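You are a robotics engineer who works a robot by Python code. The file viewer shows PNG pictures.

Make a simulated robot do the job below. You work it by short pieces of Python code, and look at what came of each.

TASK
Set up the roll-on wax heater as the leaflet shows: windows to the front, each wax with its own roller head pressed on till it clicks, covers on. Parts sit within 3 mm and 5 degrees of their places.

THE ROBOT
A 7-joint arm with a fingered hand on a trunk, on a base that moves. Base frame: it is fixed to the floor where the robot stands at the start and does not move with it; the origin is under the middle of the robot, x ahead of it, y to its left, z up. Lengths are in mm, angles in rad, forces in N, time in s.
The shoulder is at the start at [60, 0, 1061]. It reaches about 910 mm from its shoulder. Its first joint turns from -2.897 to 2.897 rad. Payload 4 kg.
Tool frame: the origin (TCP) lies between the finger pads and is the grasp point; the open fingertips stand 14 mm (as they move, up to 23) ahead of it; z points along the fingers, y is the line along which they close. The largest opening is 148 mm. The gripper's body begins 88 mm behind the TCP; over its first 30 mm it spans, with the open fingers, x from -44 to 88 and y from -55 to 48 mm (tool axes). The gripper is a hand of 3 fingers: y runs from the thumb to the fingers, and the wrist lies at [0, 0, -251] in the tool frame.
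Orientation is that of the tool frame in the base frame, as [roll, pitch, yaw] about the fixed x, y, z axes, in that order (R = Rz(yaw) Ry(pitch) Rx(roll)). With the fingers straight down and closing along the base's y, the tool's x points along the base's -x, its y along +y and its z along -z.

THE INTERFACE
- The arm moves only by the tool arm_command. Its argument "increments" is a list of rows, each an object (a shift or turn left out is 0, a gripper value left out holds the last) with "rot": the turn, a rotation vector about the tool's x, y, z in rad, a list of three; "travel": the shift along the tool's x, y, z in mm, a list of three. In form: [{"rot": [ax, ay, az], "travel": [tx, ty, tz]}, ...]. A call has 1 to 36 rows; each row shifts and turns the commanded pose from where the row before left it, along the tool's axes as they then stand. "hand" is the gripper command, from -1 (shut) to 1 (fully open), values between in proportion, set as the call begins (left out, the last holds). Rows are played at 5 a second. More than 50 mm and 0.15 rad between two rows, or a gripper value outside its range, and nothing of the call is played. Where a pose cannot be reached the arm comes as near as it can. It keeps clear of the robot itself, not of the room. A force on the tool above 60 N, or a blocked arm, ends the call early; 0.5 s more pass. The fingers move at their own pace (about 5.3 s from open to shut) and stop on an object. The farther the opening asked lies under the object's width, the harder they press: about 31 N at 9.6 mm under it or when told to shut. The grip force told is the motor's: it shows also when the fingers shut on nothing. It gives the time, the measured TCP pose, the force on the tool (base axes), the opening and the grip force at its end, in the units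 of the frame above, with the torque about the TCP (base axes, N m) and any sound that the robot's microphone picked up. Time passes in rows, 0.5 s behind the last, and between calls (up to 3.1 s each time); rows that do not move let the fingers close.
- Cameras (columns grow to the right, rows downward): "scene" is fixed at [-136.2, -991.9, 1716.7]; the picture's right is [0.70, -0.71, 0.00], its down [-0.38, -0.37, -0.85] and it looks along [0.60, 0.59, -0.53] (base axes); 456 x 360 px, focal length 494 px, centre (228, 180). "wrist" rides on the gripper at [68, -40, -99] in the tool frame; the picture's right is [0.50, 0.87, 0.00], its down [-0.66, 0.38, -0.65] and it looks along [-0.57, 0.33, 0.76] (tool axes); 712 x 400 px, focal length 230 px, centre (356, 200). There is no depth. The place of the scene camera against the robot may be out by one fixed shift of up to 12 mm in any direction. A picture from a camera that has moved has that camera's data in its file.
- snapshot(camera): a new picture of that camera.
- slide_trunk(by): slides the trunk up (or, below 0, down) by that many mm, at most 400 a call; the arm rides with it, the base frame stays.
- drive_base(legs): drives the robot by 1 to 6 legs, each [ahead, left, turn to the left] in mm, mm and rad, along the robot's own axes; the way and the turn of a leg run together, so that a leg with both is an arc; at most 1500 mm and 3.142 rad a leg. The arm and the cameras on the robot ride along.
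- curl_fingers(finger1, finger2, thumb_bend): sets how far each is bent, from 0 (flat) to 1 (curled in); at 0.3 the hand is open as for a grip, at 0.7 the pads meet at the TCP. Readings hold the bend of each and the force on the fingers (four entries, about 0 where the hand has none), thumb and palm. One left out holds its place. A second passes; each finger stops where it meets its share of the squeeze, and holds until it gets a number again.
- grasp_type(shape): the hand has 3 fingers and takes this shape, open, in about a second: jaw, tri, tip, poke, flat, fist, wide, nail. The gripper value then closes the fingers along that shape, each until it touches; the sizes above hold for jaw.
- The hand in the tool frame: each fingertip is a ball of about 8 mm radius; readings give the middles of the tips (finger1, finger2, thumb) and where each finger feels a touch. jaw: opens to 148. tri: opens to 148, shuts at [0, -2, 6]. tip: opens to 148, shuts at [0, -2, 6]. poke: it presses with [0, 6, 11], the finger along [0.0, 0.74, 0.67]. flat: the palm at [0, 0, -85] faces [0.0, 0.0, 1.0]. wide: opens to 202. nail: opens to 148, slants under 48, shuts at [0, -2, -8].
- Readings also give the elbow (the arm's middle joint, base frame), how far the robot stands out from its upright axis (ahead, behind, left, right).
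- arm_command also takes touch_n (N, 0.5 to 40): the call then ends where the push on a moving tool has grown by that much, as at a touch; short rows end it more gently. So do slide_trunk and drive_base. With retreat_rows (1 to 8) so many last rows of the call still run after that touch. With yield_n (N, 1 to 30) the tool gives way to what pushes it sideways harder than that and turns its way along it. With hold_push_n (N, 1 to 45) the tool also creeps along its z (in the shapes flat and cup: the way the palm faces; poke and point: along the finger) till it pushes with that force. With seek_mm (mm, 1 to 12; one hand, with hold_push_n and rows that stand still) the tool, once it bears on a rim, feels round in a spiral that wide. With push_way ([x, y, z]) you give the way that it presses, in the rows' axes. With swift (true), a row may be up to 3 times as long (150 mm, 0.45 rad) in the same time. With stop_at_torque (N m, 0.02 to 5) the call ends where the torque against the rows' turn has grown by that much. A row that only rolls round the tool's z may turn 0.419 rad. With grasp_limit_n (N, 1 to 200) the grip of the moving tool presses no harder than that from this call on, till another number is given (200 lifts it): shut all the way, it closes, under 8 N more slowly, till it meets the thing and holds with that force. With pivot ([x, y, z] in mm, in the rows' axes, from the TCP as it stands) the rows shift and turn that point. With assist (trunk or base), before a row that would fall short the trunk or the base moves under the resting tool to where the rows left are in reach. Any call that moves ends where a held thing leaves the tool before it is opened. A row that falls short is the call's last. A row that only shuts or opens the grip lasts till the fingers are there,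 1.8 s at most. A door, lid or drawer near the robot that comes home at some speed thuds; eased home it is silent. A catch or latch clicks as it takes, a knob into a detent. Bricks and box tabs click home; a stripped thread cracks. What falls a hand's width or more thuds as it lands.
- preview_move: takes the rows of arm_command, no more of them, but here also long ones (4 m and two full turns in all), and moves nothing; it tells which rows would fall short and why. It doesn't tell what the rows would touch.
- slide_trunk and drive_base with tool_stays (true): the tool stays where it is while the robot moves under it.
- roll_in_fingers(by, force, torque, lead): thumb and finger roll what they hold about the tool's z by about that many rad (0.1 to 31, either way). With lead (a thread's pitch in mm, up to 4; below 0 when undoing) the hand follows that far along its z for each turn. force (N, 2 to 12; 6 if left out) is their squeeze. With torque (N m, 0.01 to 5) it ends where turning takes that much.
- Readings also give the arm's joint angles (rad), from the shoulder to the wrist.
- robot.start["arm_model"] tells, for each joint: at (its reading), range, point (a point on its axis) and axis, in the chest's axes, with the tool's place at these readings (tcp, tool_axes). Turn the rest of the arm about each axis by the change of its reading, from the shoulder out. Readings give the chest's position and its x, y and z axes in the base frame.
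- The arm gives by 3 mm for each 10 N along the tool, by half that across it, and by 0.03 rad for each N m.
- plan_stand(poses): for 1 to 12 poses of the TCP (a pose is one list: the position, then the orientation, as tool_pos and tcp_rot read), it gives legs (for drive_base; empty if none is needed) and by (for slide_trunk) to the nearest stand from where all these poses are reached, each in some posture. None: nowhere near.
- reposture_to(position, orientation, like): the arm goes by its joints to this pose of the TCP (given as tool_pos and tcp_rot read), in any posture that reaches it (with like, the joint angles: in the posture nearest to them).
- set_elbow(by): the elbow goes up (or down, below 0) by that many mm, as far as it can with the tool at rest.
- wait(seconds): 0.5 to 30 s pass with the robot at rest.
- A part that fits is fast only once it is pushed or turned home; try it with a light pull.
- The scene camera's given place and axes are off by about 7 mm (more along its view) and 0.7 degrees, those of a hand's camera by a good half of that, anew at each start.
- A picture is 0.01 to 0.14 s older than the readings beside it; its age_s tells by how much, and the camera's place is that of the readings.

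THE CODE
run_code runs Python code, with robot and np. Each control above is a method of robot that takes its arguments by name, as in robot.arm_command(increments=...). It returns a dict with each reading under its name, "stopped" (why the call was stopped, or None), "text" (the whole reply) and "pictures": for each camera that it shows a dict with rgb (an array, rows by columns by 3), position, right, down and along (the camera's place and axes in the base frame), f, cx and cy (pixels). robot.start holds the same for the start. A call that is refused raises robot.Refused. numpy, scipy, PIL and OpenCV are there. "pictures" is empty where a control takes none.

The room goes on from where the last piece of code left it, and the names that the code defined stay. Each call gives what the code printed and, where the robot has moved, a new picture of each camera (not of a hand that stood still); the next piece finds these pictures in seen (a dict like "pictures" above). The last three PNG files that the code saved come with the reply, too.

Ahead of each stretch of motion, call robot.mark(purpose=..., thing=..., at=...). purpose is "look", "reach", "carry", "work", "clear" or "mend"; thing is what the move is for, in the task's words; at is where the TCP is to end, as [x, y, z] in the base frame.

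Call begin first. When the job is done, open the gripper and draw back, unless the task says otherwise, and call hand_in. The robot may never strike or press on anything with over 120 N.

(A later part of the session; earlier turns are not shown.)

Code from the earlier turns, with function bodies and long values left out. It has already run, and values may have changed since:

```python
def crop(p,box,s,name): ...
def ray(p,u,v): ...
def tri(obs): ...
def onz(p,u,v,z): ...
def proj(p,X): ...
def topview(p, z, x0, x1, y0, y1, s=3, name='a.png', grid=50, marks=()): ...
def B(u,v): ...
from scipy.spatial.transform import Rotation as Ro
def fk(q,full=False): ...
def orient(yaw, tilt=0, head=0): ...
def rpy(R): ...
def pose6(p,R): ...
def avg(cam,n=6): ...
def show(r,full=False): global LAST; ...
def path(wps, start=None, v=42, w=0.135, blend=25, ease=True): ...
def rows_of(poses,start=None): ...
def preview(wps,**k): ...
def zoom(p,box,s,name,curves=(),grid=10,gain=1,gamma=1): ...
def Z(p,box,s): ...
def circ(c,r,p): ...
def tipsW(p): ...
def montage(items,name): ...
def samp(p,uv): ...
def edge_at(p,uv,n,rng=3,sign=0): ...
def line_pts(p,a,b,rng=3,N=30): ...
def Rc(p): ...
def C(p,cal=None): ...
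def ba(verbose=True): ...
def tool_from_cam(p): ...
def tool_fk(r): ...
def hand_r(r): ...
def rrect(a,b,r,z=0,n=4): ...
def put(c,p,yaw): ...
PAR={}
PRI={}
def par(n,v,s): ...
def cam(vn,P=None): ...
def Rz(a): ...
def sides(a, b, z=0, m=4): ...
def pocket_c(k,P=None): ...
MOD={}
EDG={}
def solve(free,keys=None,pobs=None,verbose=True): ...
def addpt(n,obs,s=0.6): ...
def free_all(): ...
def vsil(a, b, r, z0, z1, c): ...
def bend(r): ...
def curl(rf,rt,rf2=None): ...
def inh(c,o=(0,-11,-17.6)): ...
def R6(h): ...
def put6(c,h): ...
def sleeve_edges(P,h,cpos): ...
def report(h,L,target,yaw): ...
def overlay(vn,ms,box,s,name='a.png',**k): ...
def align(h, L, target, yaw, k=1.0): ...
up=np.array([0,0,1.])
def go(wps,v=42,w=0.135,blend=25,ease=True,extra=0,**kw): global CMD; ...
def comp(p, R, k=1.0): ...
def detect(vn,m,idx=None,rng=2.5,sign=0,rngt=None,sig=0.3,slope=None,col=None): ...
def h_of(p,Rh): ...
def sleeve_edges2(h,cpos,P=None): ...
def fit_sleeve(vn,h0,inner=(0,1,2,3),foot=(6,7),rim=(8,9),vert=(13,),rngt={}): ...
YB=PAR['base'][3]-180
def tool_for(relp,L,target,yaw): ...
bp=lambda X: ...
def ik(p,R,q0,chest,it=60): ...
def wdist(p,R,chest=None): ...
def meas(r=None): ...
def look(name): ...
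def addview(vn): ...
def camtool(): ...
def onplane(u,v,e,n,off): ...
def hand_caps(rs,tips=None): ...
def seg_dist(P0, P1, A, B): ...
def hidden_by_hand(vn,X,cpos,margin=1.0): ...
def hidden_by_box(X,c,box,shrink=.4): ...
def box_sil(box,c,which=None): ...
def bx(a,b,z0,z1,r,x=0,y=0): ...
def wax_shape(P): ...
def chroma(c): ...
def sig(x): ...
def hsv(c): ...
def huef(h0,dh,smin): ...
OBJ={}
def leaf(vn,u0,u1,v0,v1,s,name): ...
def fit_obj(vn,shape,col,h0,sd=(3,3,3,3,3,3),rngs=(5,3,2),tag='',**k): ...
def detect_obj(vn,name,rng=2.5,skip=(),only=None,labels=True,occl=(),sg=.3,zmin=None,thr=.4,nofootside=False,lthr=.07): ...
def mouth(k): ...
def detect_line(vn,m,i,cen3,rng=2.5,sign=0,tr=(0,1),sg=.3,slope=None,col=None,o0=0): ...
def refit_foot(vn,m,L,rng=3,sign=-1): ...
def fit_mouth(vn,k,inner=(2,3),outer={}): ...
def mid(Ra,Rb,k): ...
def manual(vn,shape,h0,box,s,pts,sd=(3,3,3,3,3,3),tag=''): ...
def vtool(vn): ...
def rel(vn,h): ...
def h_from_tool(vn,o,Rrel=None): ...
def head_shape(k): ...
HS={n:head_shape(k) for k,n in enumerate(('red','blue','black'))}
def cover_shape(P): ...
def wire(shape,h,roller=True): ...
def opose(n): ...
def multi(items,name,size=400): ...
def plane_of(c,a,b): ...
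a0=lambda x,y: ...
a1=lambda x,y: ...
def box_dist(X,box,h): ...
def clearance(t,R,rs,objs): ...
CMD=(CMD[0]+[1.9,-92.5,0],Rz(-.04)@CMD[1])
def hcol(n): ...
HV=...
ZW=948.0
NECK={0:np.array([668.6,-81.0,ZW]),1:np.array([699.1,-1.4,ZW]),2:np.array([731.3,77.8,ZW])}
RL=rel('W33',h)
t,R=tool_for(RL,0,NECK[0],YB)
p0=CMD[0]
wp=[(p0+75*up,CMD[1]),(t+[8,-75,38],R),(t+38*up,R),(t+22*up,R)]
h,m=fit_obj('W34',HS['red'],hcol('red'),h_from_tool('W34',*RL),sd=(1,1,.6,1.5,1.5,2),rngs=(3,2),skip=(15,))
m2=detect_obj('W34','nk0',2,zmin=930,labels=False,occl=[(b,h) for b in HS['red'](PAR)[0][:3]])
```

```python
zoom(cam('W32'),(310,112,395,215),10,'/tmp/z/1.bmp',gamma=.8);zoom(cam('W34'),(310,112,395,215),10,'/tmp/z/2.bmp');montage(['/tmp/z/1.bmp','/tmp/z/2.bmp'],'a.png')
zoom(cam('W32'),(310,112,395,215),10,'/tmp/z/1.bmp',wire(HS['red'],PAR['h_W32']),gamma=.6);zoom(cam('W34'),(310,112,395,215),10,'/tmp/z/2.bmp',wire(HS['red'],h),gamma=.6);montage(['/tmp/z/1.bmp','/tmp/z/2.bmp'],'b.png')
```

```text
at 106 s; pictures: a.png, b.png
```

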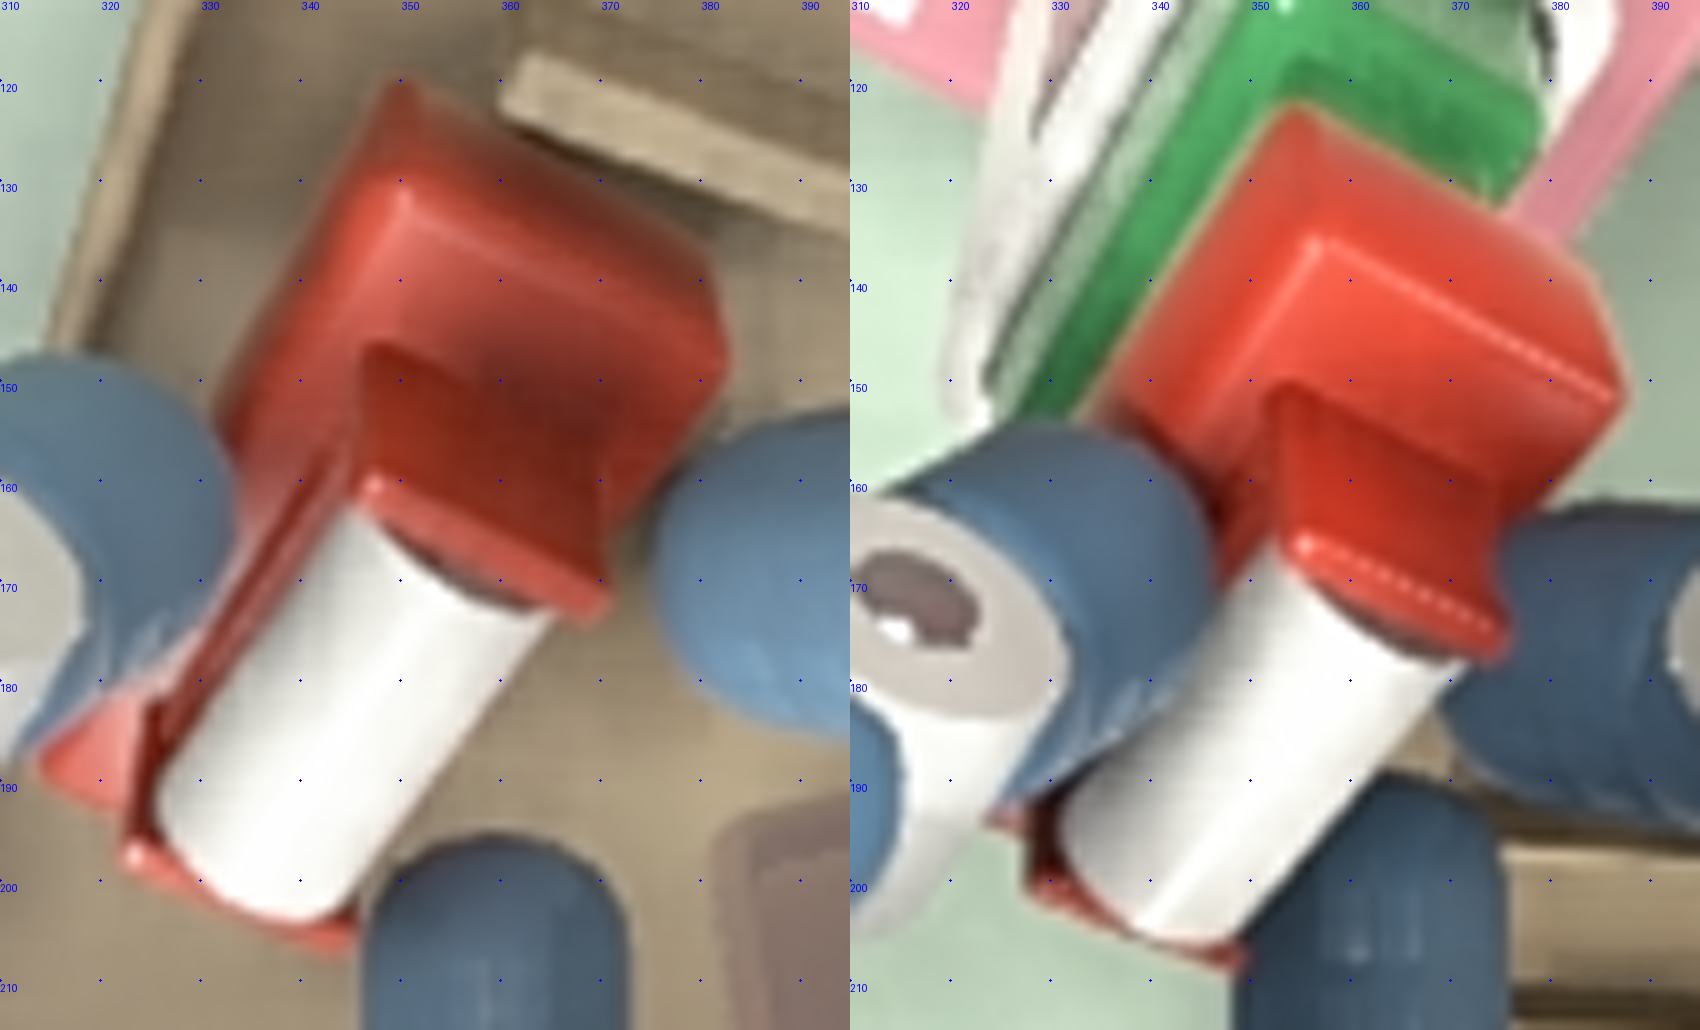

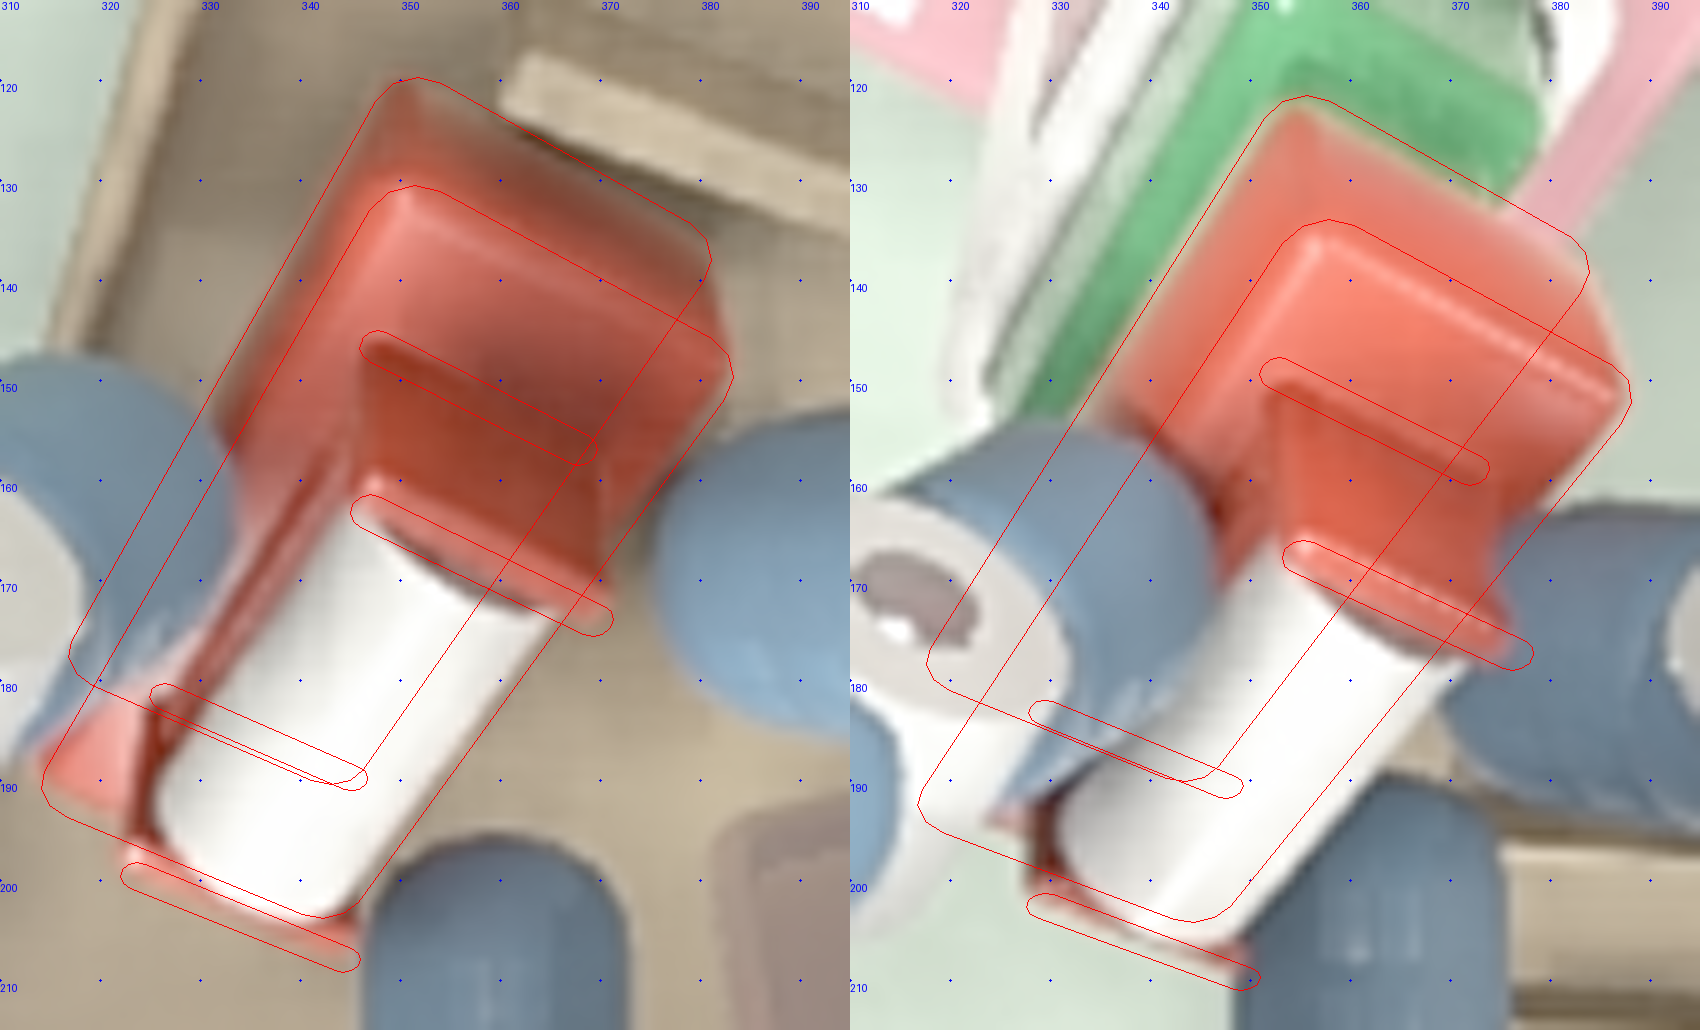

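```python
def landmarks(vn0,h0,vn1,h1,box0,box1,s,L,sd=(2,2,1.2,5,5,5)):
    n='h_'+vn1;par(n,h1,sd);po=[]
    for z,a_,b_ in L:
        X=onz(*Z(cam(vn0),box0,s)(*a_),h0[2]+z);Xl=R6(h0).T@(X-h0[:3])
        po.append((vn1,lambda P,Xl=Xl:put6(Xl,P[n]),np.array(b_)/s+box1[:2],.5))
    solve([n],[],po);return PAR[n]
LM=[(0,(402,79),(448,105)),(0,(707,252),(738,268)),(13,(404,200),(466,246)),(12,(731,368),(778,399)),(13.5,(378,342),(438,383)),(28,(374,484),(455,545)),(28,(600,618),(652,656)),(28,(124,866),(180,892)),(28,(348,950),(388,970)),(26,(350,505),(430,556)),(26,(553,613),(612,662))]
h=landmarks('W32',PAR['h_W32'],'W34',h_from_tool('W34',*RL),(310,112),(310,112),10,LM)
PRI['m0']=(PAR['m0'].copy(),np.array([3,3,.3,.7]))
M24=fit_mouth('W24',0,inner=(2,3),outer={5:(.93,1.02)}).copy();print('wax in sleeve',PAR['h_W24'][:2]-M24[:2])
PAR['m0'][:2]+=[-1,1.5]
M=fit_mouth('W34',0,inner=(2,3),outer={5:(.8,1.0)}).copy()
NK=np.array([*(M[:2]+.6*(PAR['h_W24'][:2]-M24[:2])),ZW]);report(h,0,NK,M[3])
zoom(cam('W34'),(300,80,410,220),8,'a.png',wire(HS['red'],h)+[put(rrect(50,24,3,0),NK,M[3]),put(rrect(42,16,2,0),NK,M[3])]+list(MOD['m0'](PAR)),grid=20)
```

```text
h_W34 [ 667.68  -77.65  970.78    3.67    4.01 -113.97] +- [0.28 0.4  0.57 0.64 0.59 0.5 ]
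bad: [(('W34', 'pt', 6), 0.96)]
m0 [ 670.51  -80.86  927.75 -109.55] +- [0.16 0.2  0.3  0.39]
bad: [(('W24', 'm0', 3), 1.49), (('W24', 'm0', 5), 0.95)]
wax in sleeve [-2.266 -0.219]
m0 [ 668.38  -79.38  928.25 -112.51] +- [0.19 0.19 0.3  0.43]
bad: [(('W34', 'm0', 3), 0.7), (('W34', 'm0', 5), 0.81)]
foot [667.68  -77.654 970.778] off target (along, across, up) [-1.966 -0.098 22.778] tilt [3.674 4.011] yaw off -1.4594010645145516
at 106 s; pictures: a.png
```

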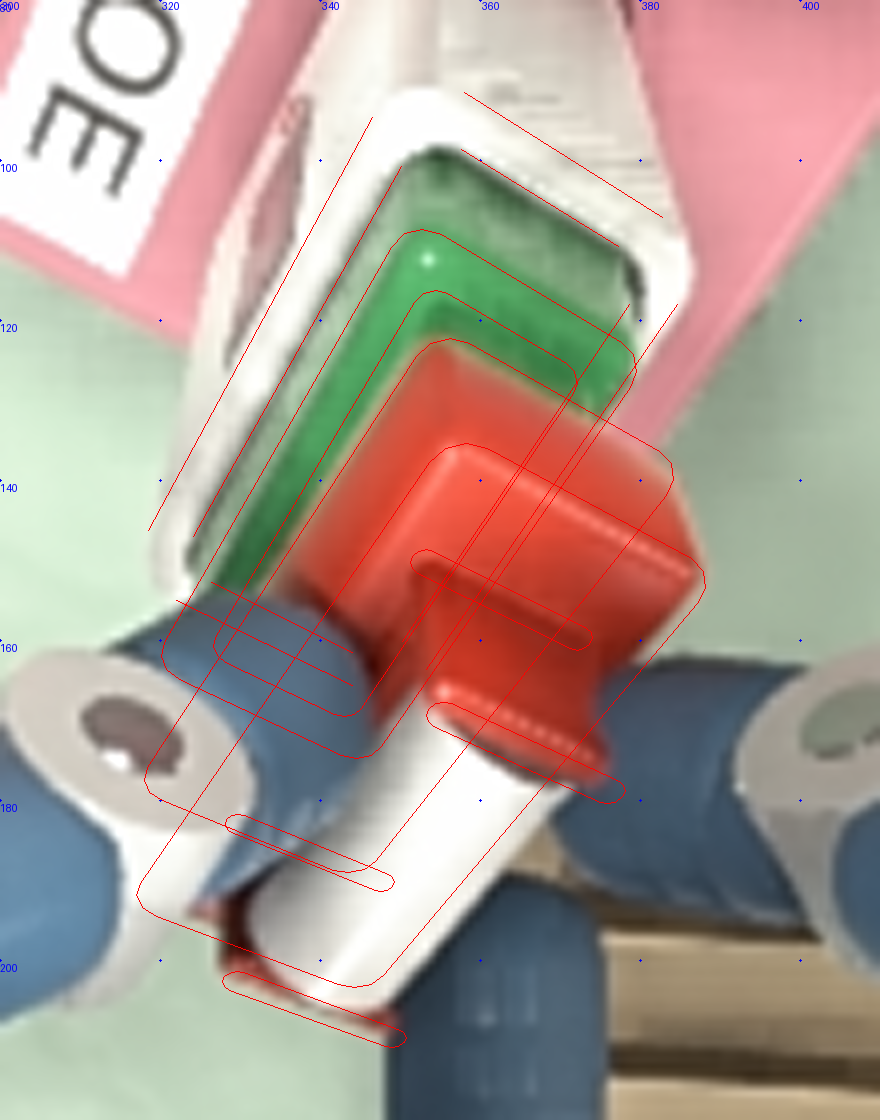

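```python
NK=NK+[.45,-.2,0]
p,R=align(h,0,NK,-111.9,0.85);PZ=p.copy()
print(p-CMD[0])
r=go([(p+12.5*up,R),(p-0.5*up,R)],v=3,w=.03,blend=0,ease=False,touch_n=4,extra=2)
print('gap to shoulder',meas()[0][2]-p[2]-1.0)
W35,S35=look('35')
zoom(cam('W35'),(300,80,410,220),8,'a.png',grid=20)
zoom(cam('S35'),(180,155,230,215),14,'b.png',grid=20)
```

```text
[ -1.704  -0.414 -22.142]
clock: 107.5 | tool_pos: [673.3, -81.2, 987.9] | tcp_rot: [3.049, 0.03, 1.222] | contact_force: [-0.4, 0.2, -1.4] | ft_torque: [0.06, -0.03, -0.09] | opening: 13.9 | grip_force: 13.3 | bend: [0.67, 0.69, 0.65] | finger forces: [8.1, 5.1, 0.0, 0.0, 12.6, 0.0] | fingertips: [[10.9, 4.1, 7.1], [-8.7, 6.0, 5.9], [0.6, -22.0, 8.9]] | touch: [[10.7, 0.3, 8.6], [-9.1, 0.1, 5.5], [-0.3, -17.0, 7.9]] | joint angles: [-1.464, 0.742, -1.306, 1.719, 0.686, 1.206, 0.354] | joints allow a turn about the tool's z of: [2.967, -3.84] | chest position: [216.5, -315.6, 1060.9] | stopped in row 6: the force on the tool changed by as much as was asked; the commanded pose now lies on the row's line, as far along as the tool got
  rows 10 at [673.532 -81.263 987.364] err [-0.127  1.781 -0.023] [ 0.07 -0.21 -0.08]
gap to shoulder 11.284787836570331
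at 108 s; pictures: scene, wrist, a.png, b.png
```

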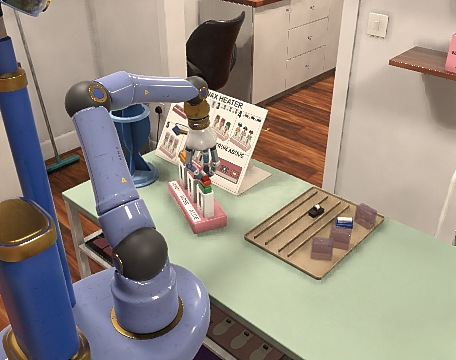

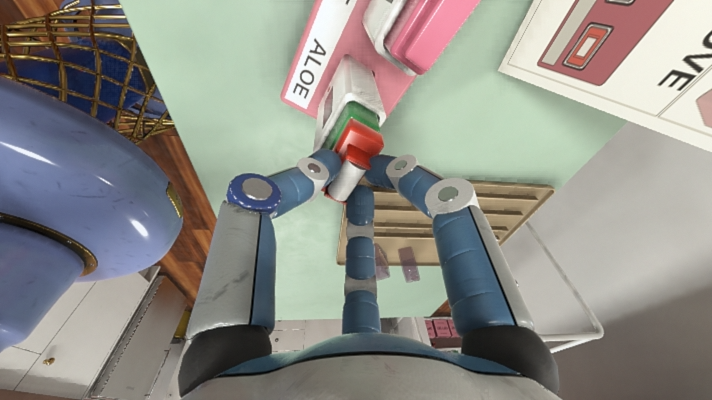

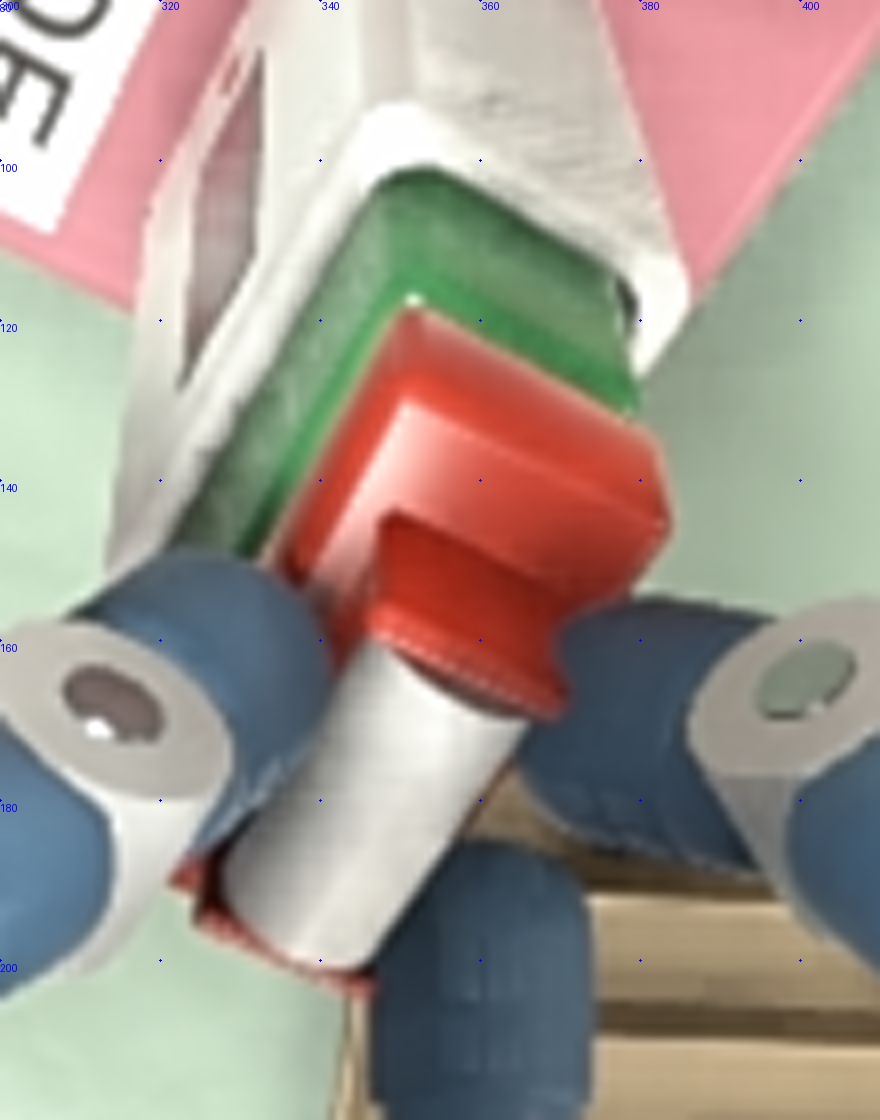

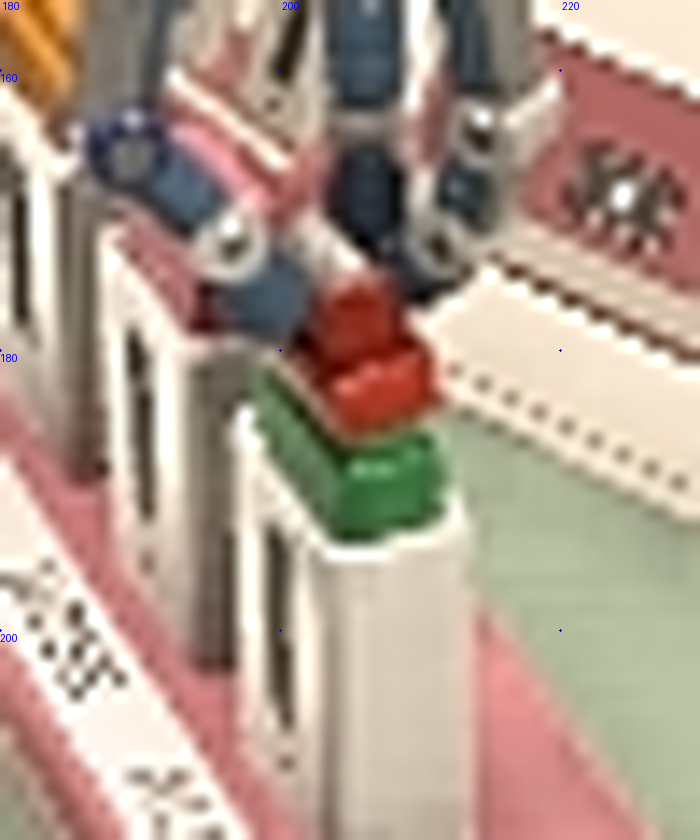

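```python
zoom(cam('W32'),(310,112,395,215),10,'/tmp/z/1.bmp',gamma=.8);zoom(cam('W35'),(310,112,395,215),10,'/tmp/z/2.bmp');montage(['/tmp/z/1.bmp','/tmp/z/2.bmp'],'a.png')
def cv8(x,y): return ((x/8+300-310)*10,(y/8+80-112)*10)
P35=[cv8(*q) for q in [(413,303),(652,440),(410,405),(672,528),(393,511),(379,612),(562,714),(197,922),(372,992),(372,640),(526,722)]]
h=landmarks('W32',PAR['h_W32'],'W35',h_from_tool('W35',*rel('W34',PAR['h_W34'])),(310,112),(310,112),10,[(l[0],l[1],q) for l,q in zip(LM,P35)],sd=(4,4,2,6,6,6))
M=fit_mouth('W35',0,inner=(2,),outer={5:(.8,1.0)}).copy();report(h,0,NK,M[3])
zoom(cam('W35'),(300,80,410,220),8,'b.png',wire(HS['red'],h)+[put(rrect(50,24,3,0),NK,M[3]),put(rrect(42,16,2,0),NK,M[3])]+list(MOD['m0'](PAR)),grid=20)
```

```text
h_W35 [ 668.35  -80.91  956.31   -3.98   -5.93 -108.36] +- [0.33 0.45 0.61 0.7  0.68 0.52]
bad: [(('W35', 'pt', 6), 0.66), (('W35', 'pt', 9), 0.7)]
miss m0 2
m0 [ 669.63  -81.4   928.08 -111.21] +- [1.13 2.8  0.3  0.68]
bad: []
foot [668.347 -80.907 956.309] off target (along, across, up) [0.8   1.254 8.309] tilt [-3.978 -5.932] yaw off 2.8436568194388485
at 108 s; pictures: a.png, b.png
```

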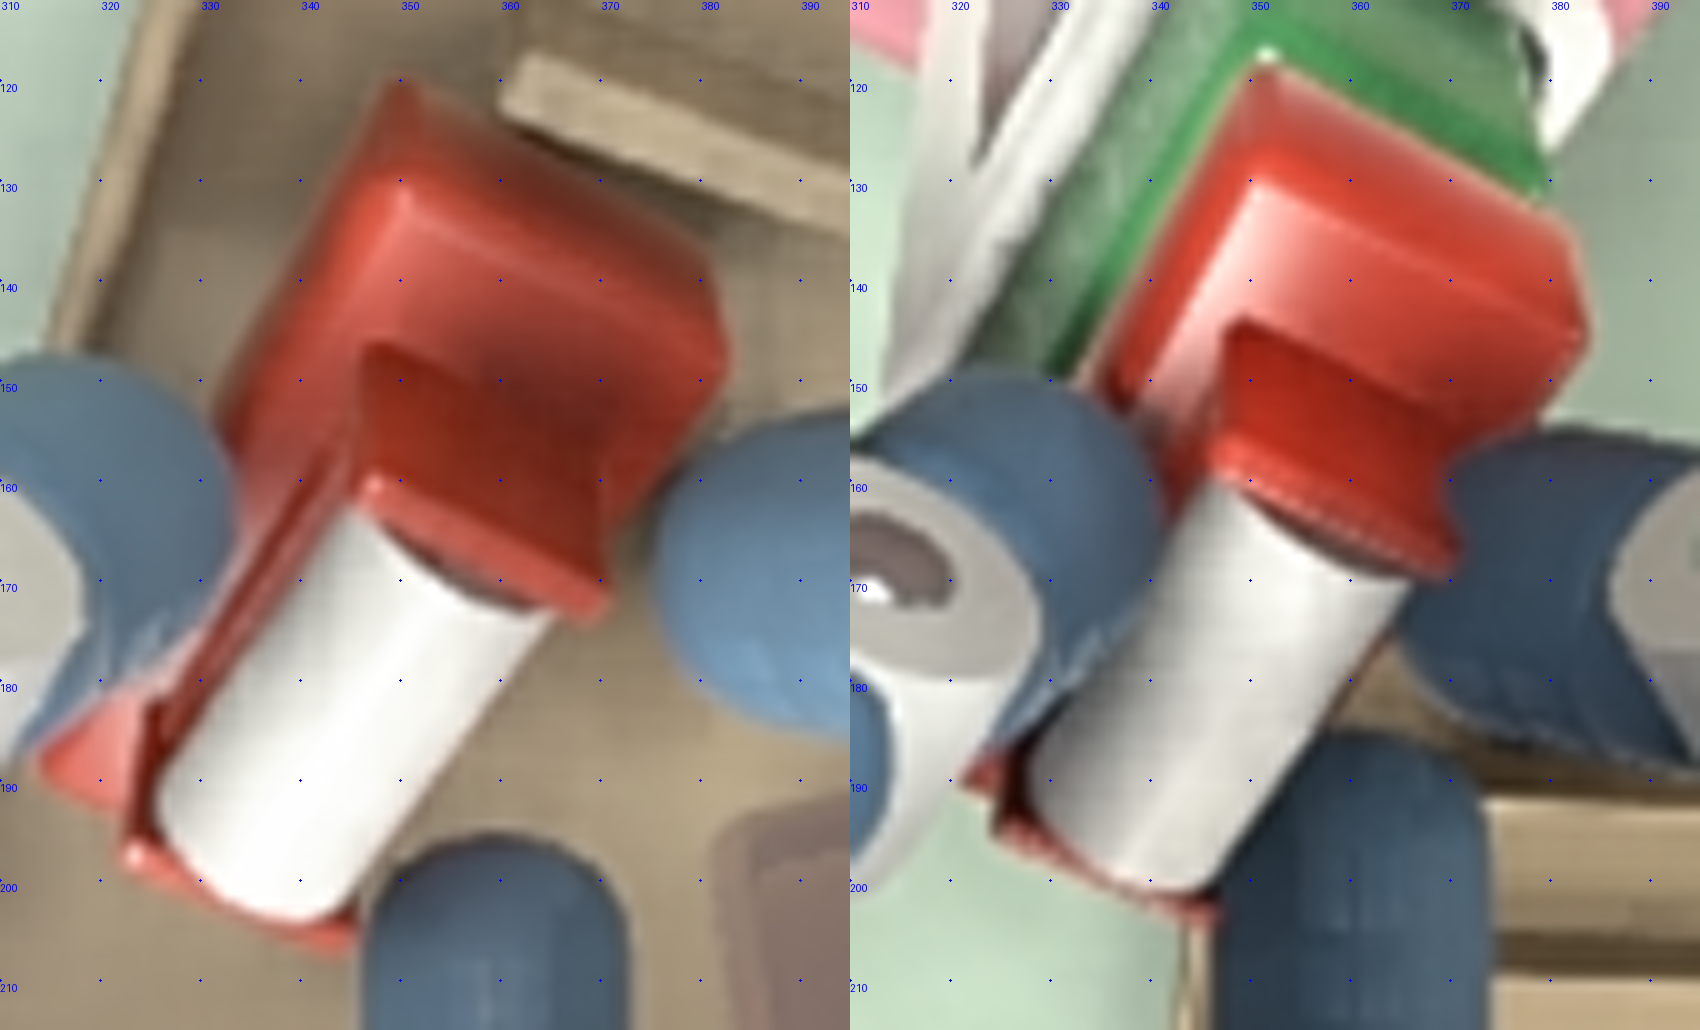

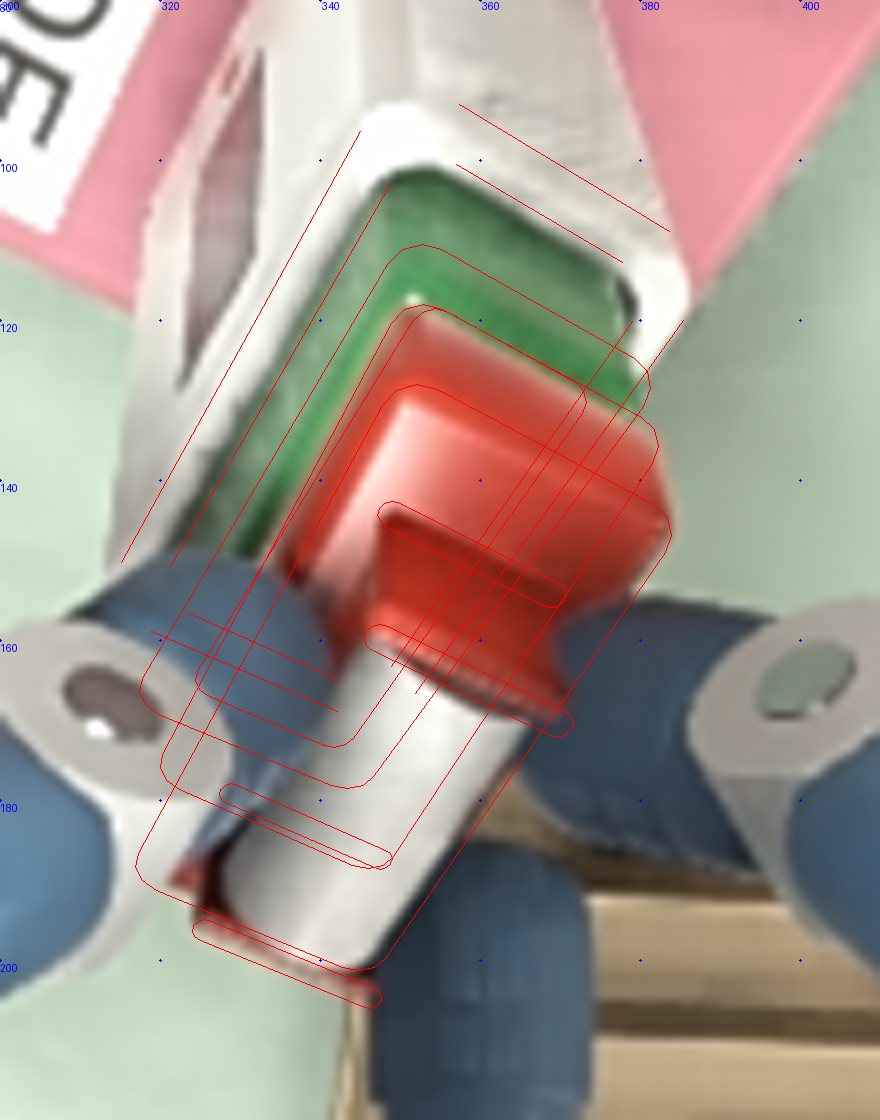

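```python
NK2=NK+Rz(YB)@[1.2,0,0]
p,R=align(h,0,NK2,-111.6,0.8)
print(p-CMD[0])
r=go([(p+8.3*up,R)],v=3,w=.03,blend=0,ease=False,extra=2)
W36,S36=look('36')
zoom(cam('W36'),(310,112,395,215),10,'a.png')
zoom(cam('W36'),(300,80,410,220),8,'b.png',[put(rrect(50,24,3,0),NK2,YB),put(rrect(51.2,25,3,-20),NK2,YB),put(rrect(59.5,33.4,5,-20.6),NK2,YB)],grid=20)
```

```text
[ 1.038 -1.991 -9.02 ]
clock: 109.2 | tool_pos: [675.0, -85.1, 987.3] | tcp_rot: [-3.135, 0.0, 1.18] | contact_force: [1.3, -0.7, 3.6] | mean force: [0.75, -0.5, 4.43] | ft_torque: [0.05, -0.05, -0.07] | opening: 13.3 | grip_force: 15.7 | bend: [0.67, 0.69, 0.65] | finger forces: [13.8, 4.7, 0.0, 0.1, 12.9, 0.1] | fingertips: [[12.2, 5.5, 6.7], [-8.7, 5.8, 5.4], [-0.2, -21.5, 7.4]] | touch: [[11.2, -0.1, 11.1], [-7.9, 1.1, 5.4], [0.0, -16.2, 8.2]] | joint angles: [-1.365, 0.728, -1.255, 1.679, 0.724, 1.286, 0.351] | joints allow a turn about the tool's z of: [2.967, -3.84] | chest position: [216.4, -315.9, 1060.9]
  rows 6 at [674.623 -85.184 987.936] err [-0.075 -0.149  1.269] [ 0.42 -0.31 -0.06]
at 109 s; pictures: scene, wrist, a.png, b.png
```

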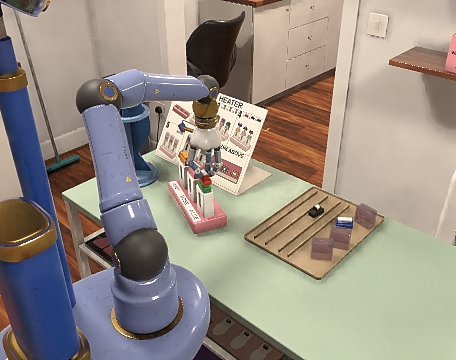

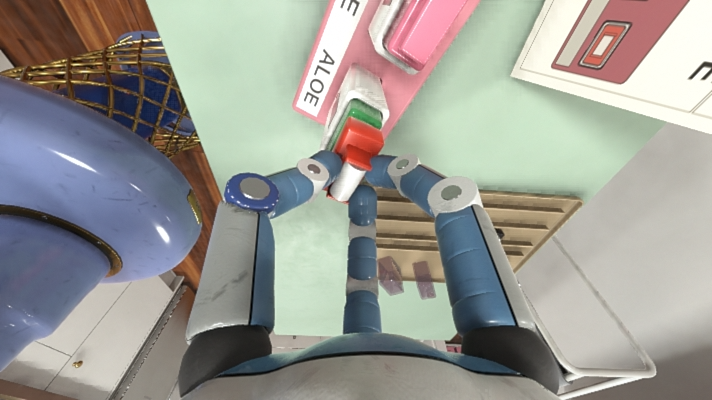

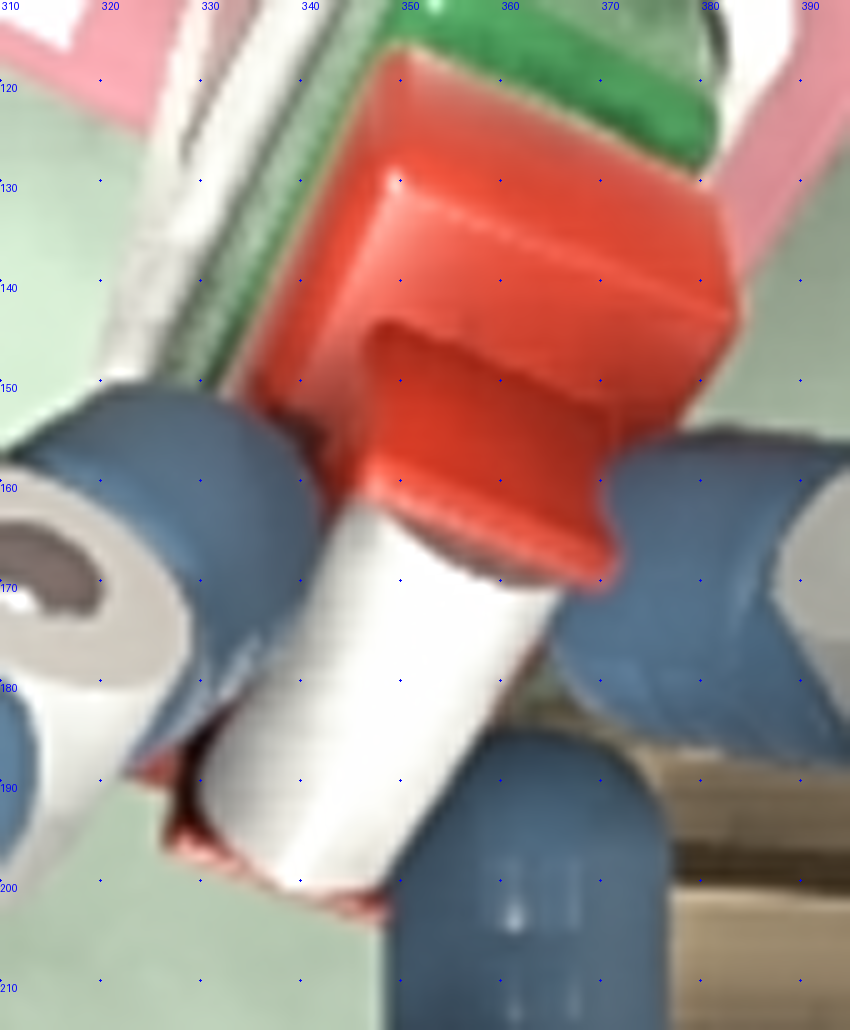

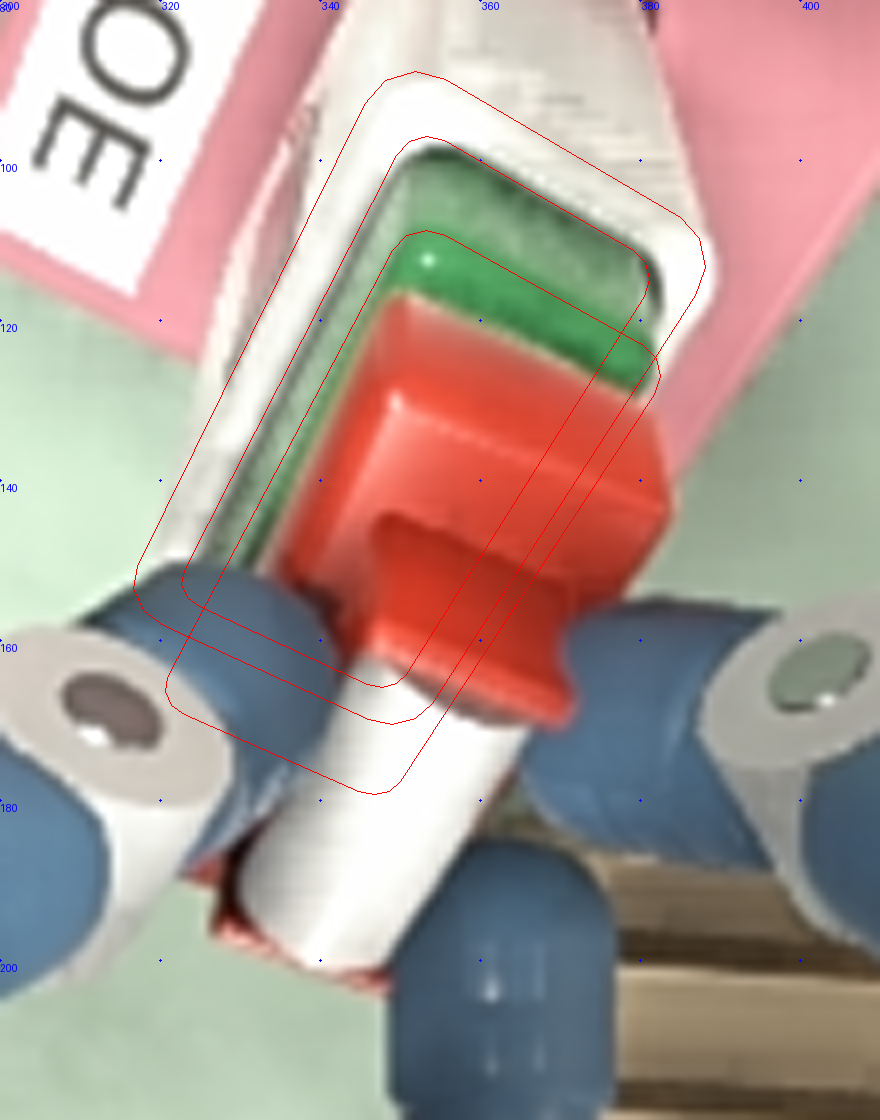

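```python
P36=[(402,41),(716,195),(393,180),(740,315),(381,320),(371,483),(606,586),(166,850),(386,916),(358,505),(561,591)]
h=landmarks('W32',PAR['h_W32'],'W36',h_from_tool('W36',*rel('W35',PAR['h_W35'])),(310,112),(310,112),10,[(l[0],l[1],q) for l,q in zip(LM,P36)],sd=(4,4,2,6,6,6))
PAR['m0'][:2]=NK2[:2]+[.5,-.7]
M=fit_mouth('W36',0,inner=(2,3),outer={5:(.8,1.0)}).copy();report(h,0,NK2,M[3])
zoom(cam('W36'),(300,80,410,220),8,'b.png',wire(HS['red'],h)+list(MOD['m0'](PAR)),grid=20)
zoom(cam('S36'),(185,165,225,205),16,'/tmp/z/1.bmp',grid=20);zoom(cam('S36'),(185,165,225,205),16,'/tmp/z/2.bmp',wire(HS['red'],h)[:2]+[put(rrect(50,24,3,0),NK2,YB),put(rrect(59,33,5,-20),NK2,YB)],grid=20);montage(['/tmp/z/1.bmp','/tmp/z/2.bmp'],'a.png')
```

```text
h_W36 [ 667.04  -79.95  958.72    5.01   -0.04 -107.9 ] +- [0.3  0.4  0.6  0.64 0.63 0.49]
bad: [(('W36', 'pt', 6), 0.6), (('W36', 'pt', 9), 0.6)]
m0 [ 667.75  -80.67  928.26 -112.17] +- [0.17 0.18 0.3  0.41]
bad: [(('W36', 'm0', 3), 0.78), (('W36', 'm0', 5), 0.64)]
foot [667.037 -79.951 958.721] off target (along, across, up) [-0.812 -0.324 10.721] tilt [ 5.013 -0.037] yaw off 4.266117488650977
at 109 s; pictures: b.png, a.png
```

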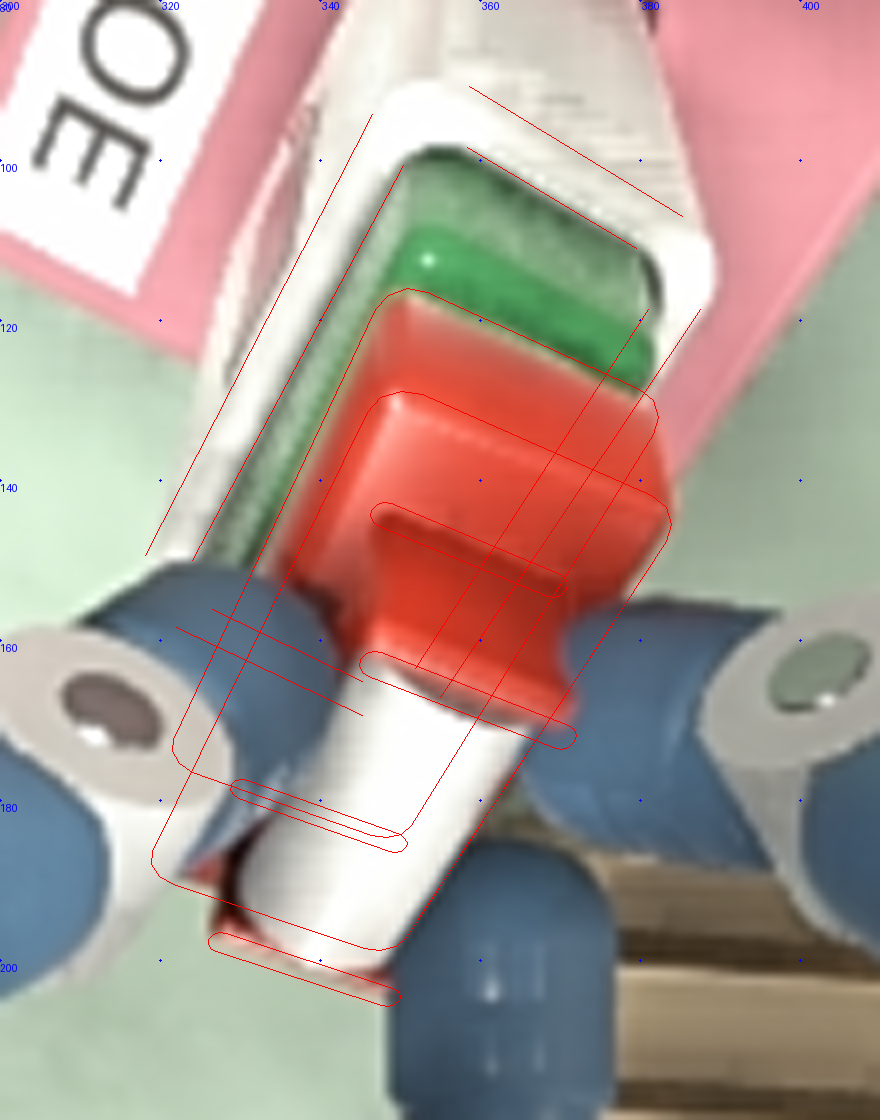

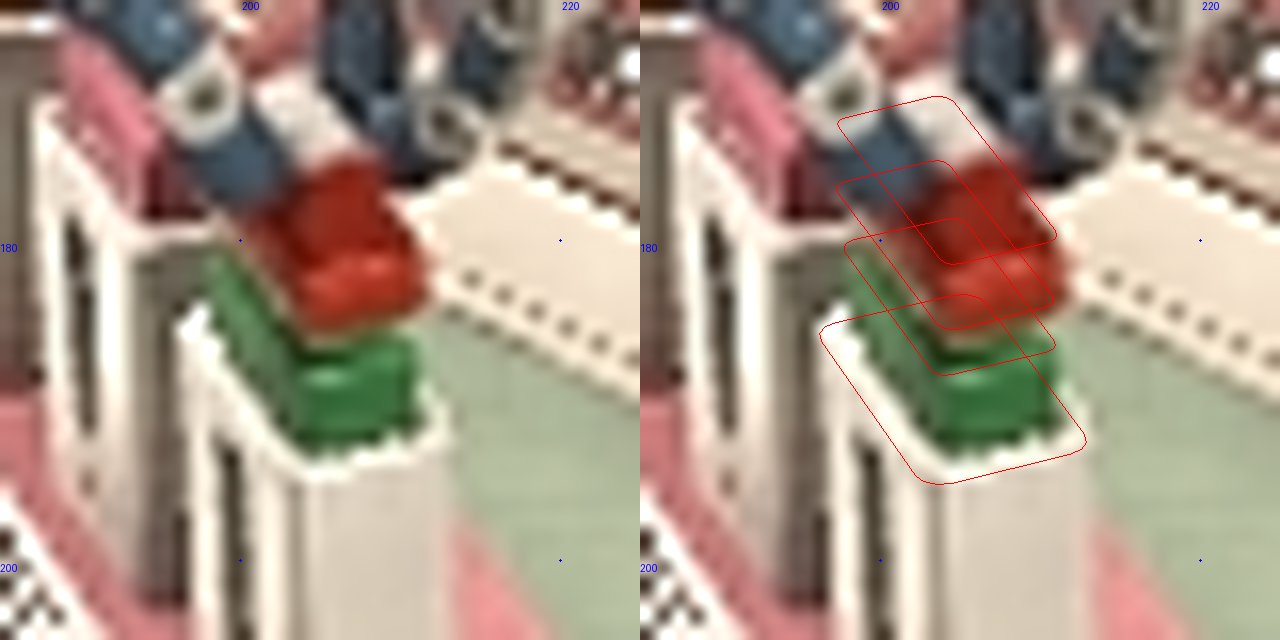

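```python
EA=Rz(YB)[:,0];EC=Rz(YB)[:,1]
def about(pose,piv,rv,dp):
    dR=Ro.from_rotvec(np.radians(rv)).as_matrix();return piv+dR@(pose[0]-piv)+dp,dR@pose[1]
robot.mark(purpose='work',thing='red roller head',at=(CMD[0]-9*up).tolist())
piv=put6(np.array([21,0,0.]),h)
A=about(CMD,piv,[0,0,-4],-1.8*EA+.6*up)
Bp=(A[0]-3*up,A[1])
r=go([A,Bp],v=1,w=.025,blend=0,ease=False,extra=2)
W37,S37=look('37')
zoom(cam('W37'),(310,112,395,215),10,'a.png')
zoom(cam('S37'),(185,165,225,205),16,'b.png',grid=20)
```

```text
clock: 110.8 | tool_pos: [676.4, -82.7, 983.6] | tcp_rot: [-3.135, 0.001, 1.111] | contact_force: [0.2, -0.4, 0.1] | mean force: [0.74, -0.82, 0.97] | ft_torque: [0.02, 0.0, -0.05] | opening: 13.2 | grip_force: 13.8 | bend: [0.67, 0.7, 0.65] | finger forces: [10.3, 5.5, 0.0, 0.0, 12.5, 0.1] | fingertips: [[13.0, 3.8, 6.0], [-5.8, 7.2, 4.5], [-0.2, -21.5, 7.4]] | touch: [[12.7, -1.6, 9.1], [-7.2, 1.0, 5.5], [1.3, -16.0, 8.3]] | joint angles: [-1.361, 0.745, -1.257, 1.676, 0.74, 1.288, 0.412] | joints allow a turn about the tool's z of: [2.793, -3.84] | chest position: [216.4, -315.9, 1061.0]
  rows 8 at [676.041 -82.889 983.626] err [-0.313  1.49  -0.641] [ 0.34 -0.26  0.01]
at 111 s; pictures: scene, wrist, a.png, b.png
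```

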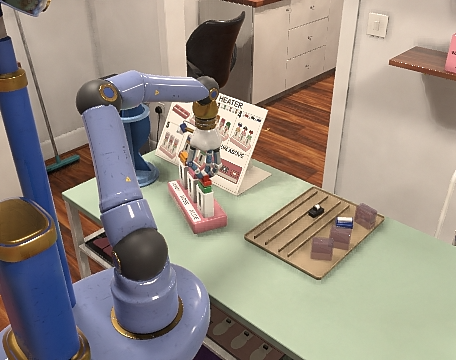

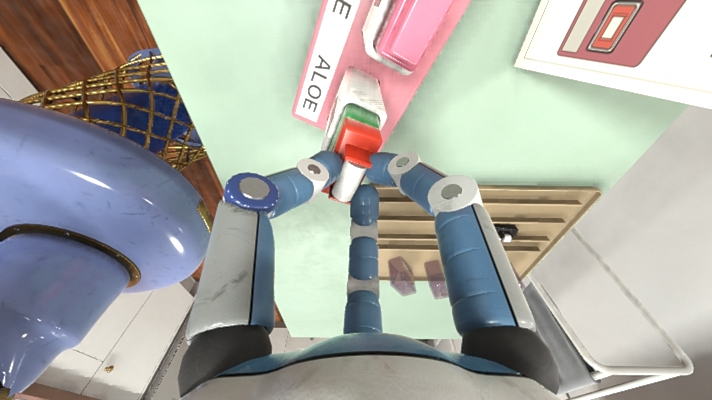

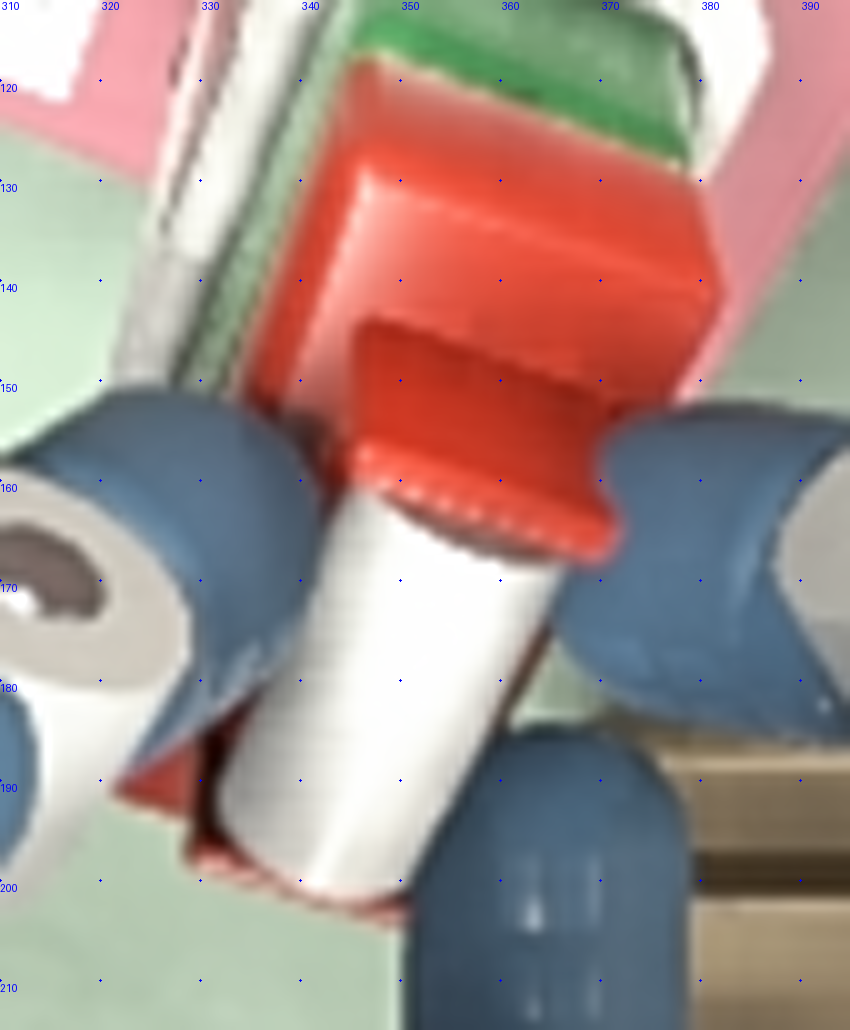

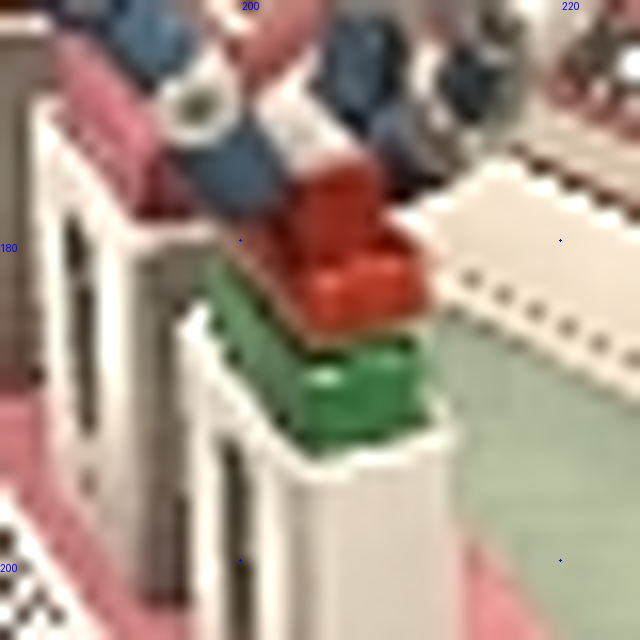

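```python
P37=[(364,53),(697,178),(369,181),(724,292),(368,316),(366,473),(603,560),(185,861),(410,922),(350,492),(563,568)]
h=landmarks('W32',PAR['h_W32'],'W37',h_from_tool('W37',*rel('W36',PAR['h_W36'])),(310,112),(310,112),10,[(l[0],l[1],q) for l,q in zip(LM,P37)],sd=(4,4,2,6,6,6))
M=fit_mouth('W37',0,inner=(2,3),outer={5:(.8,1.0)}).copy();report(h,0,[*M[:2],ZW],M[3]);print('roll,pitch',Rz(YB).T[:2,:2]@h[3:5])
```

```text
h_W37 [ 668.68  -78.18  954.14    2.41    1.08 -108.24] +- [0.29 0.41 0.63 0.66 0.61 0.5 ]
bad: [(('W37', 'pt', 6), 0.82)]
m0 [ 668.5   -79.9   928.26 -111.94] +- [0.16 0.19 0.3  0.4 ]
bad: [(('W37', 'm0', 3), 0.93)]
foot [668.678 -78.185 954.135] off target (along, across, up) [-1.66  -0.476  6.135] tilt [2.409 1.076] yaw off 3.7036298134774057
roll,pitch [-1.88   1.852]
at 111 s; pictures: none, as the robot has not moved
```

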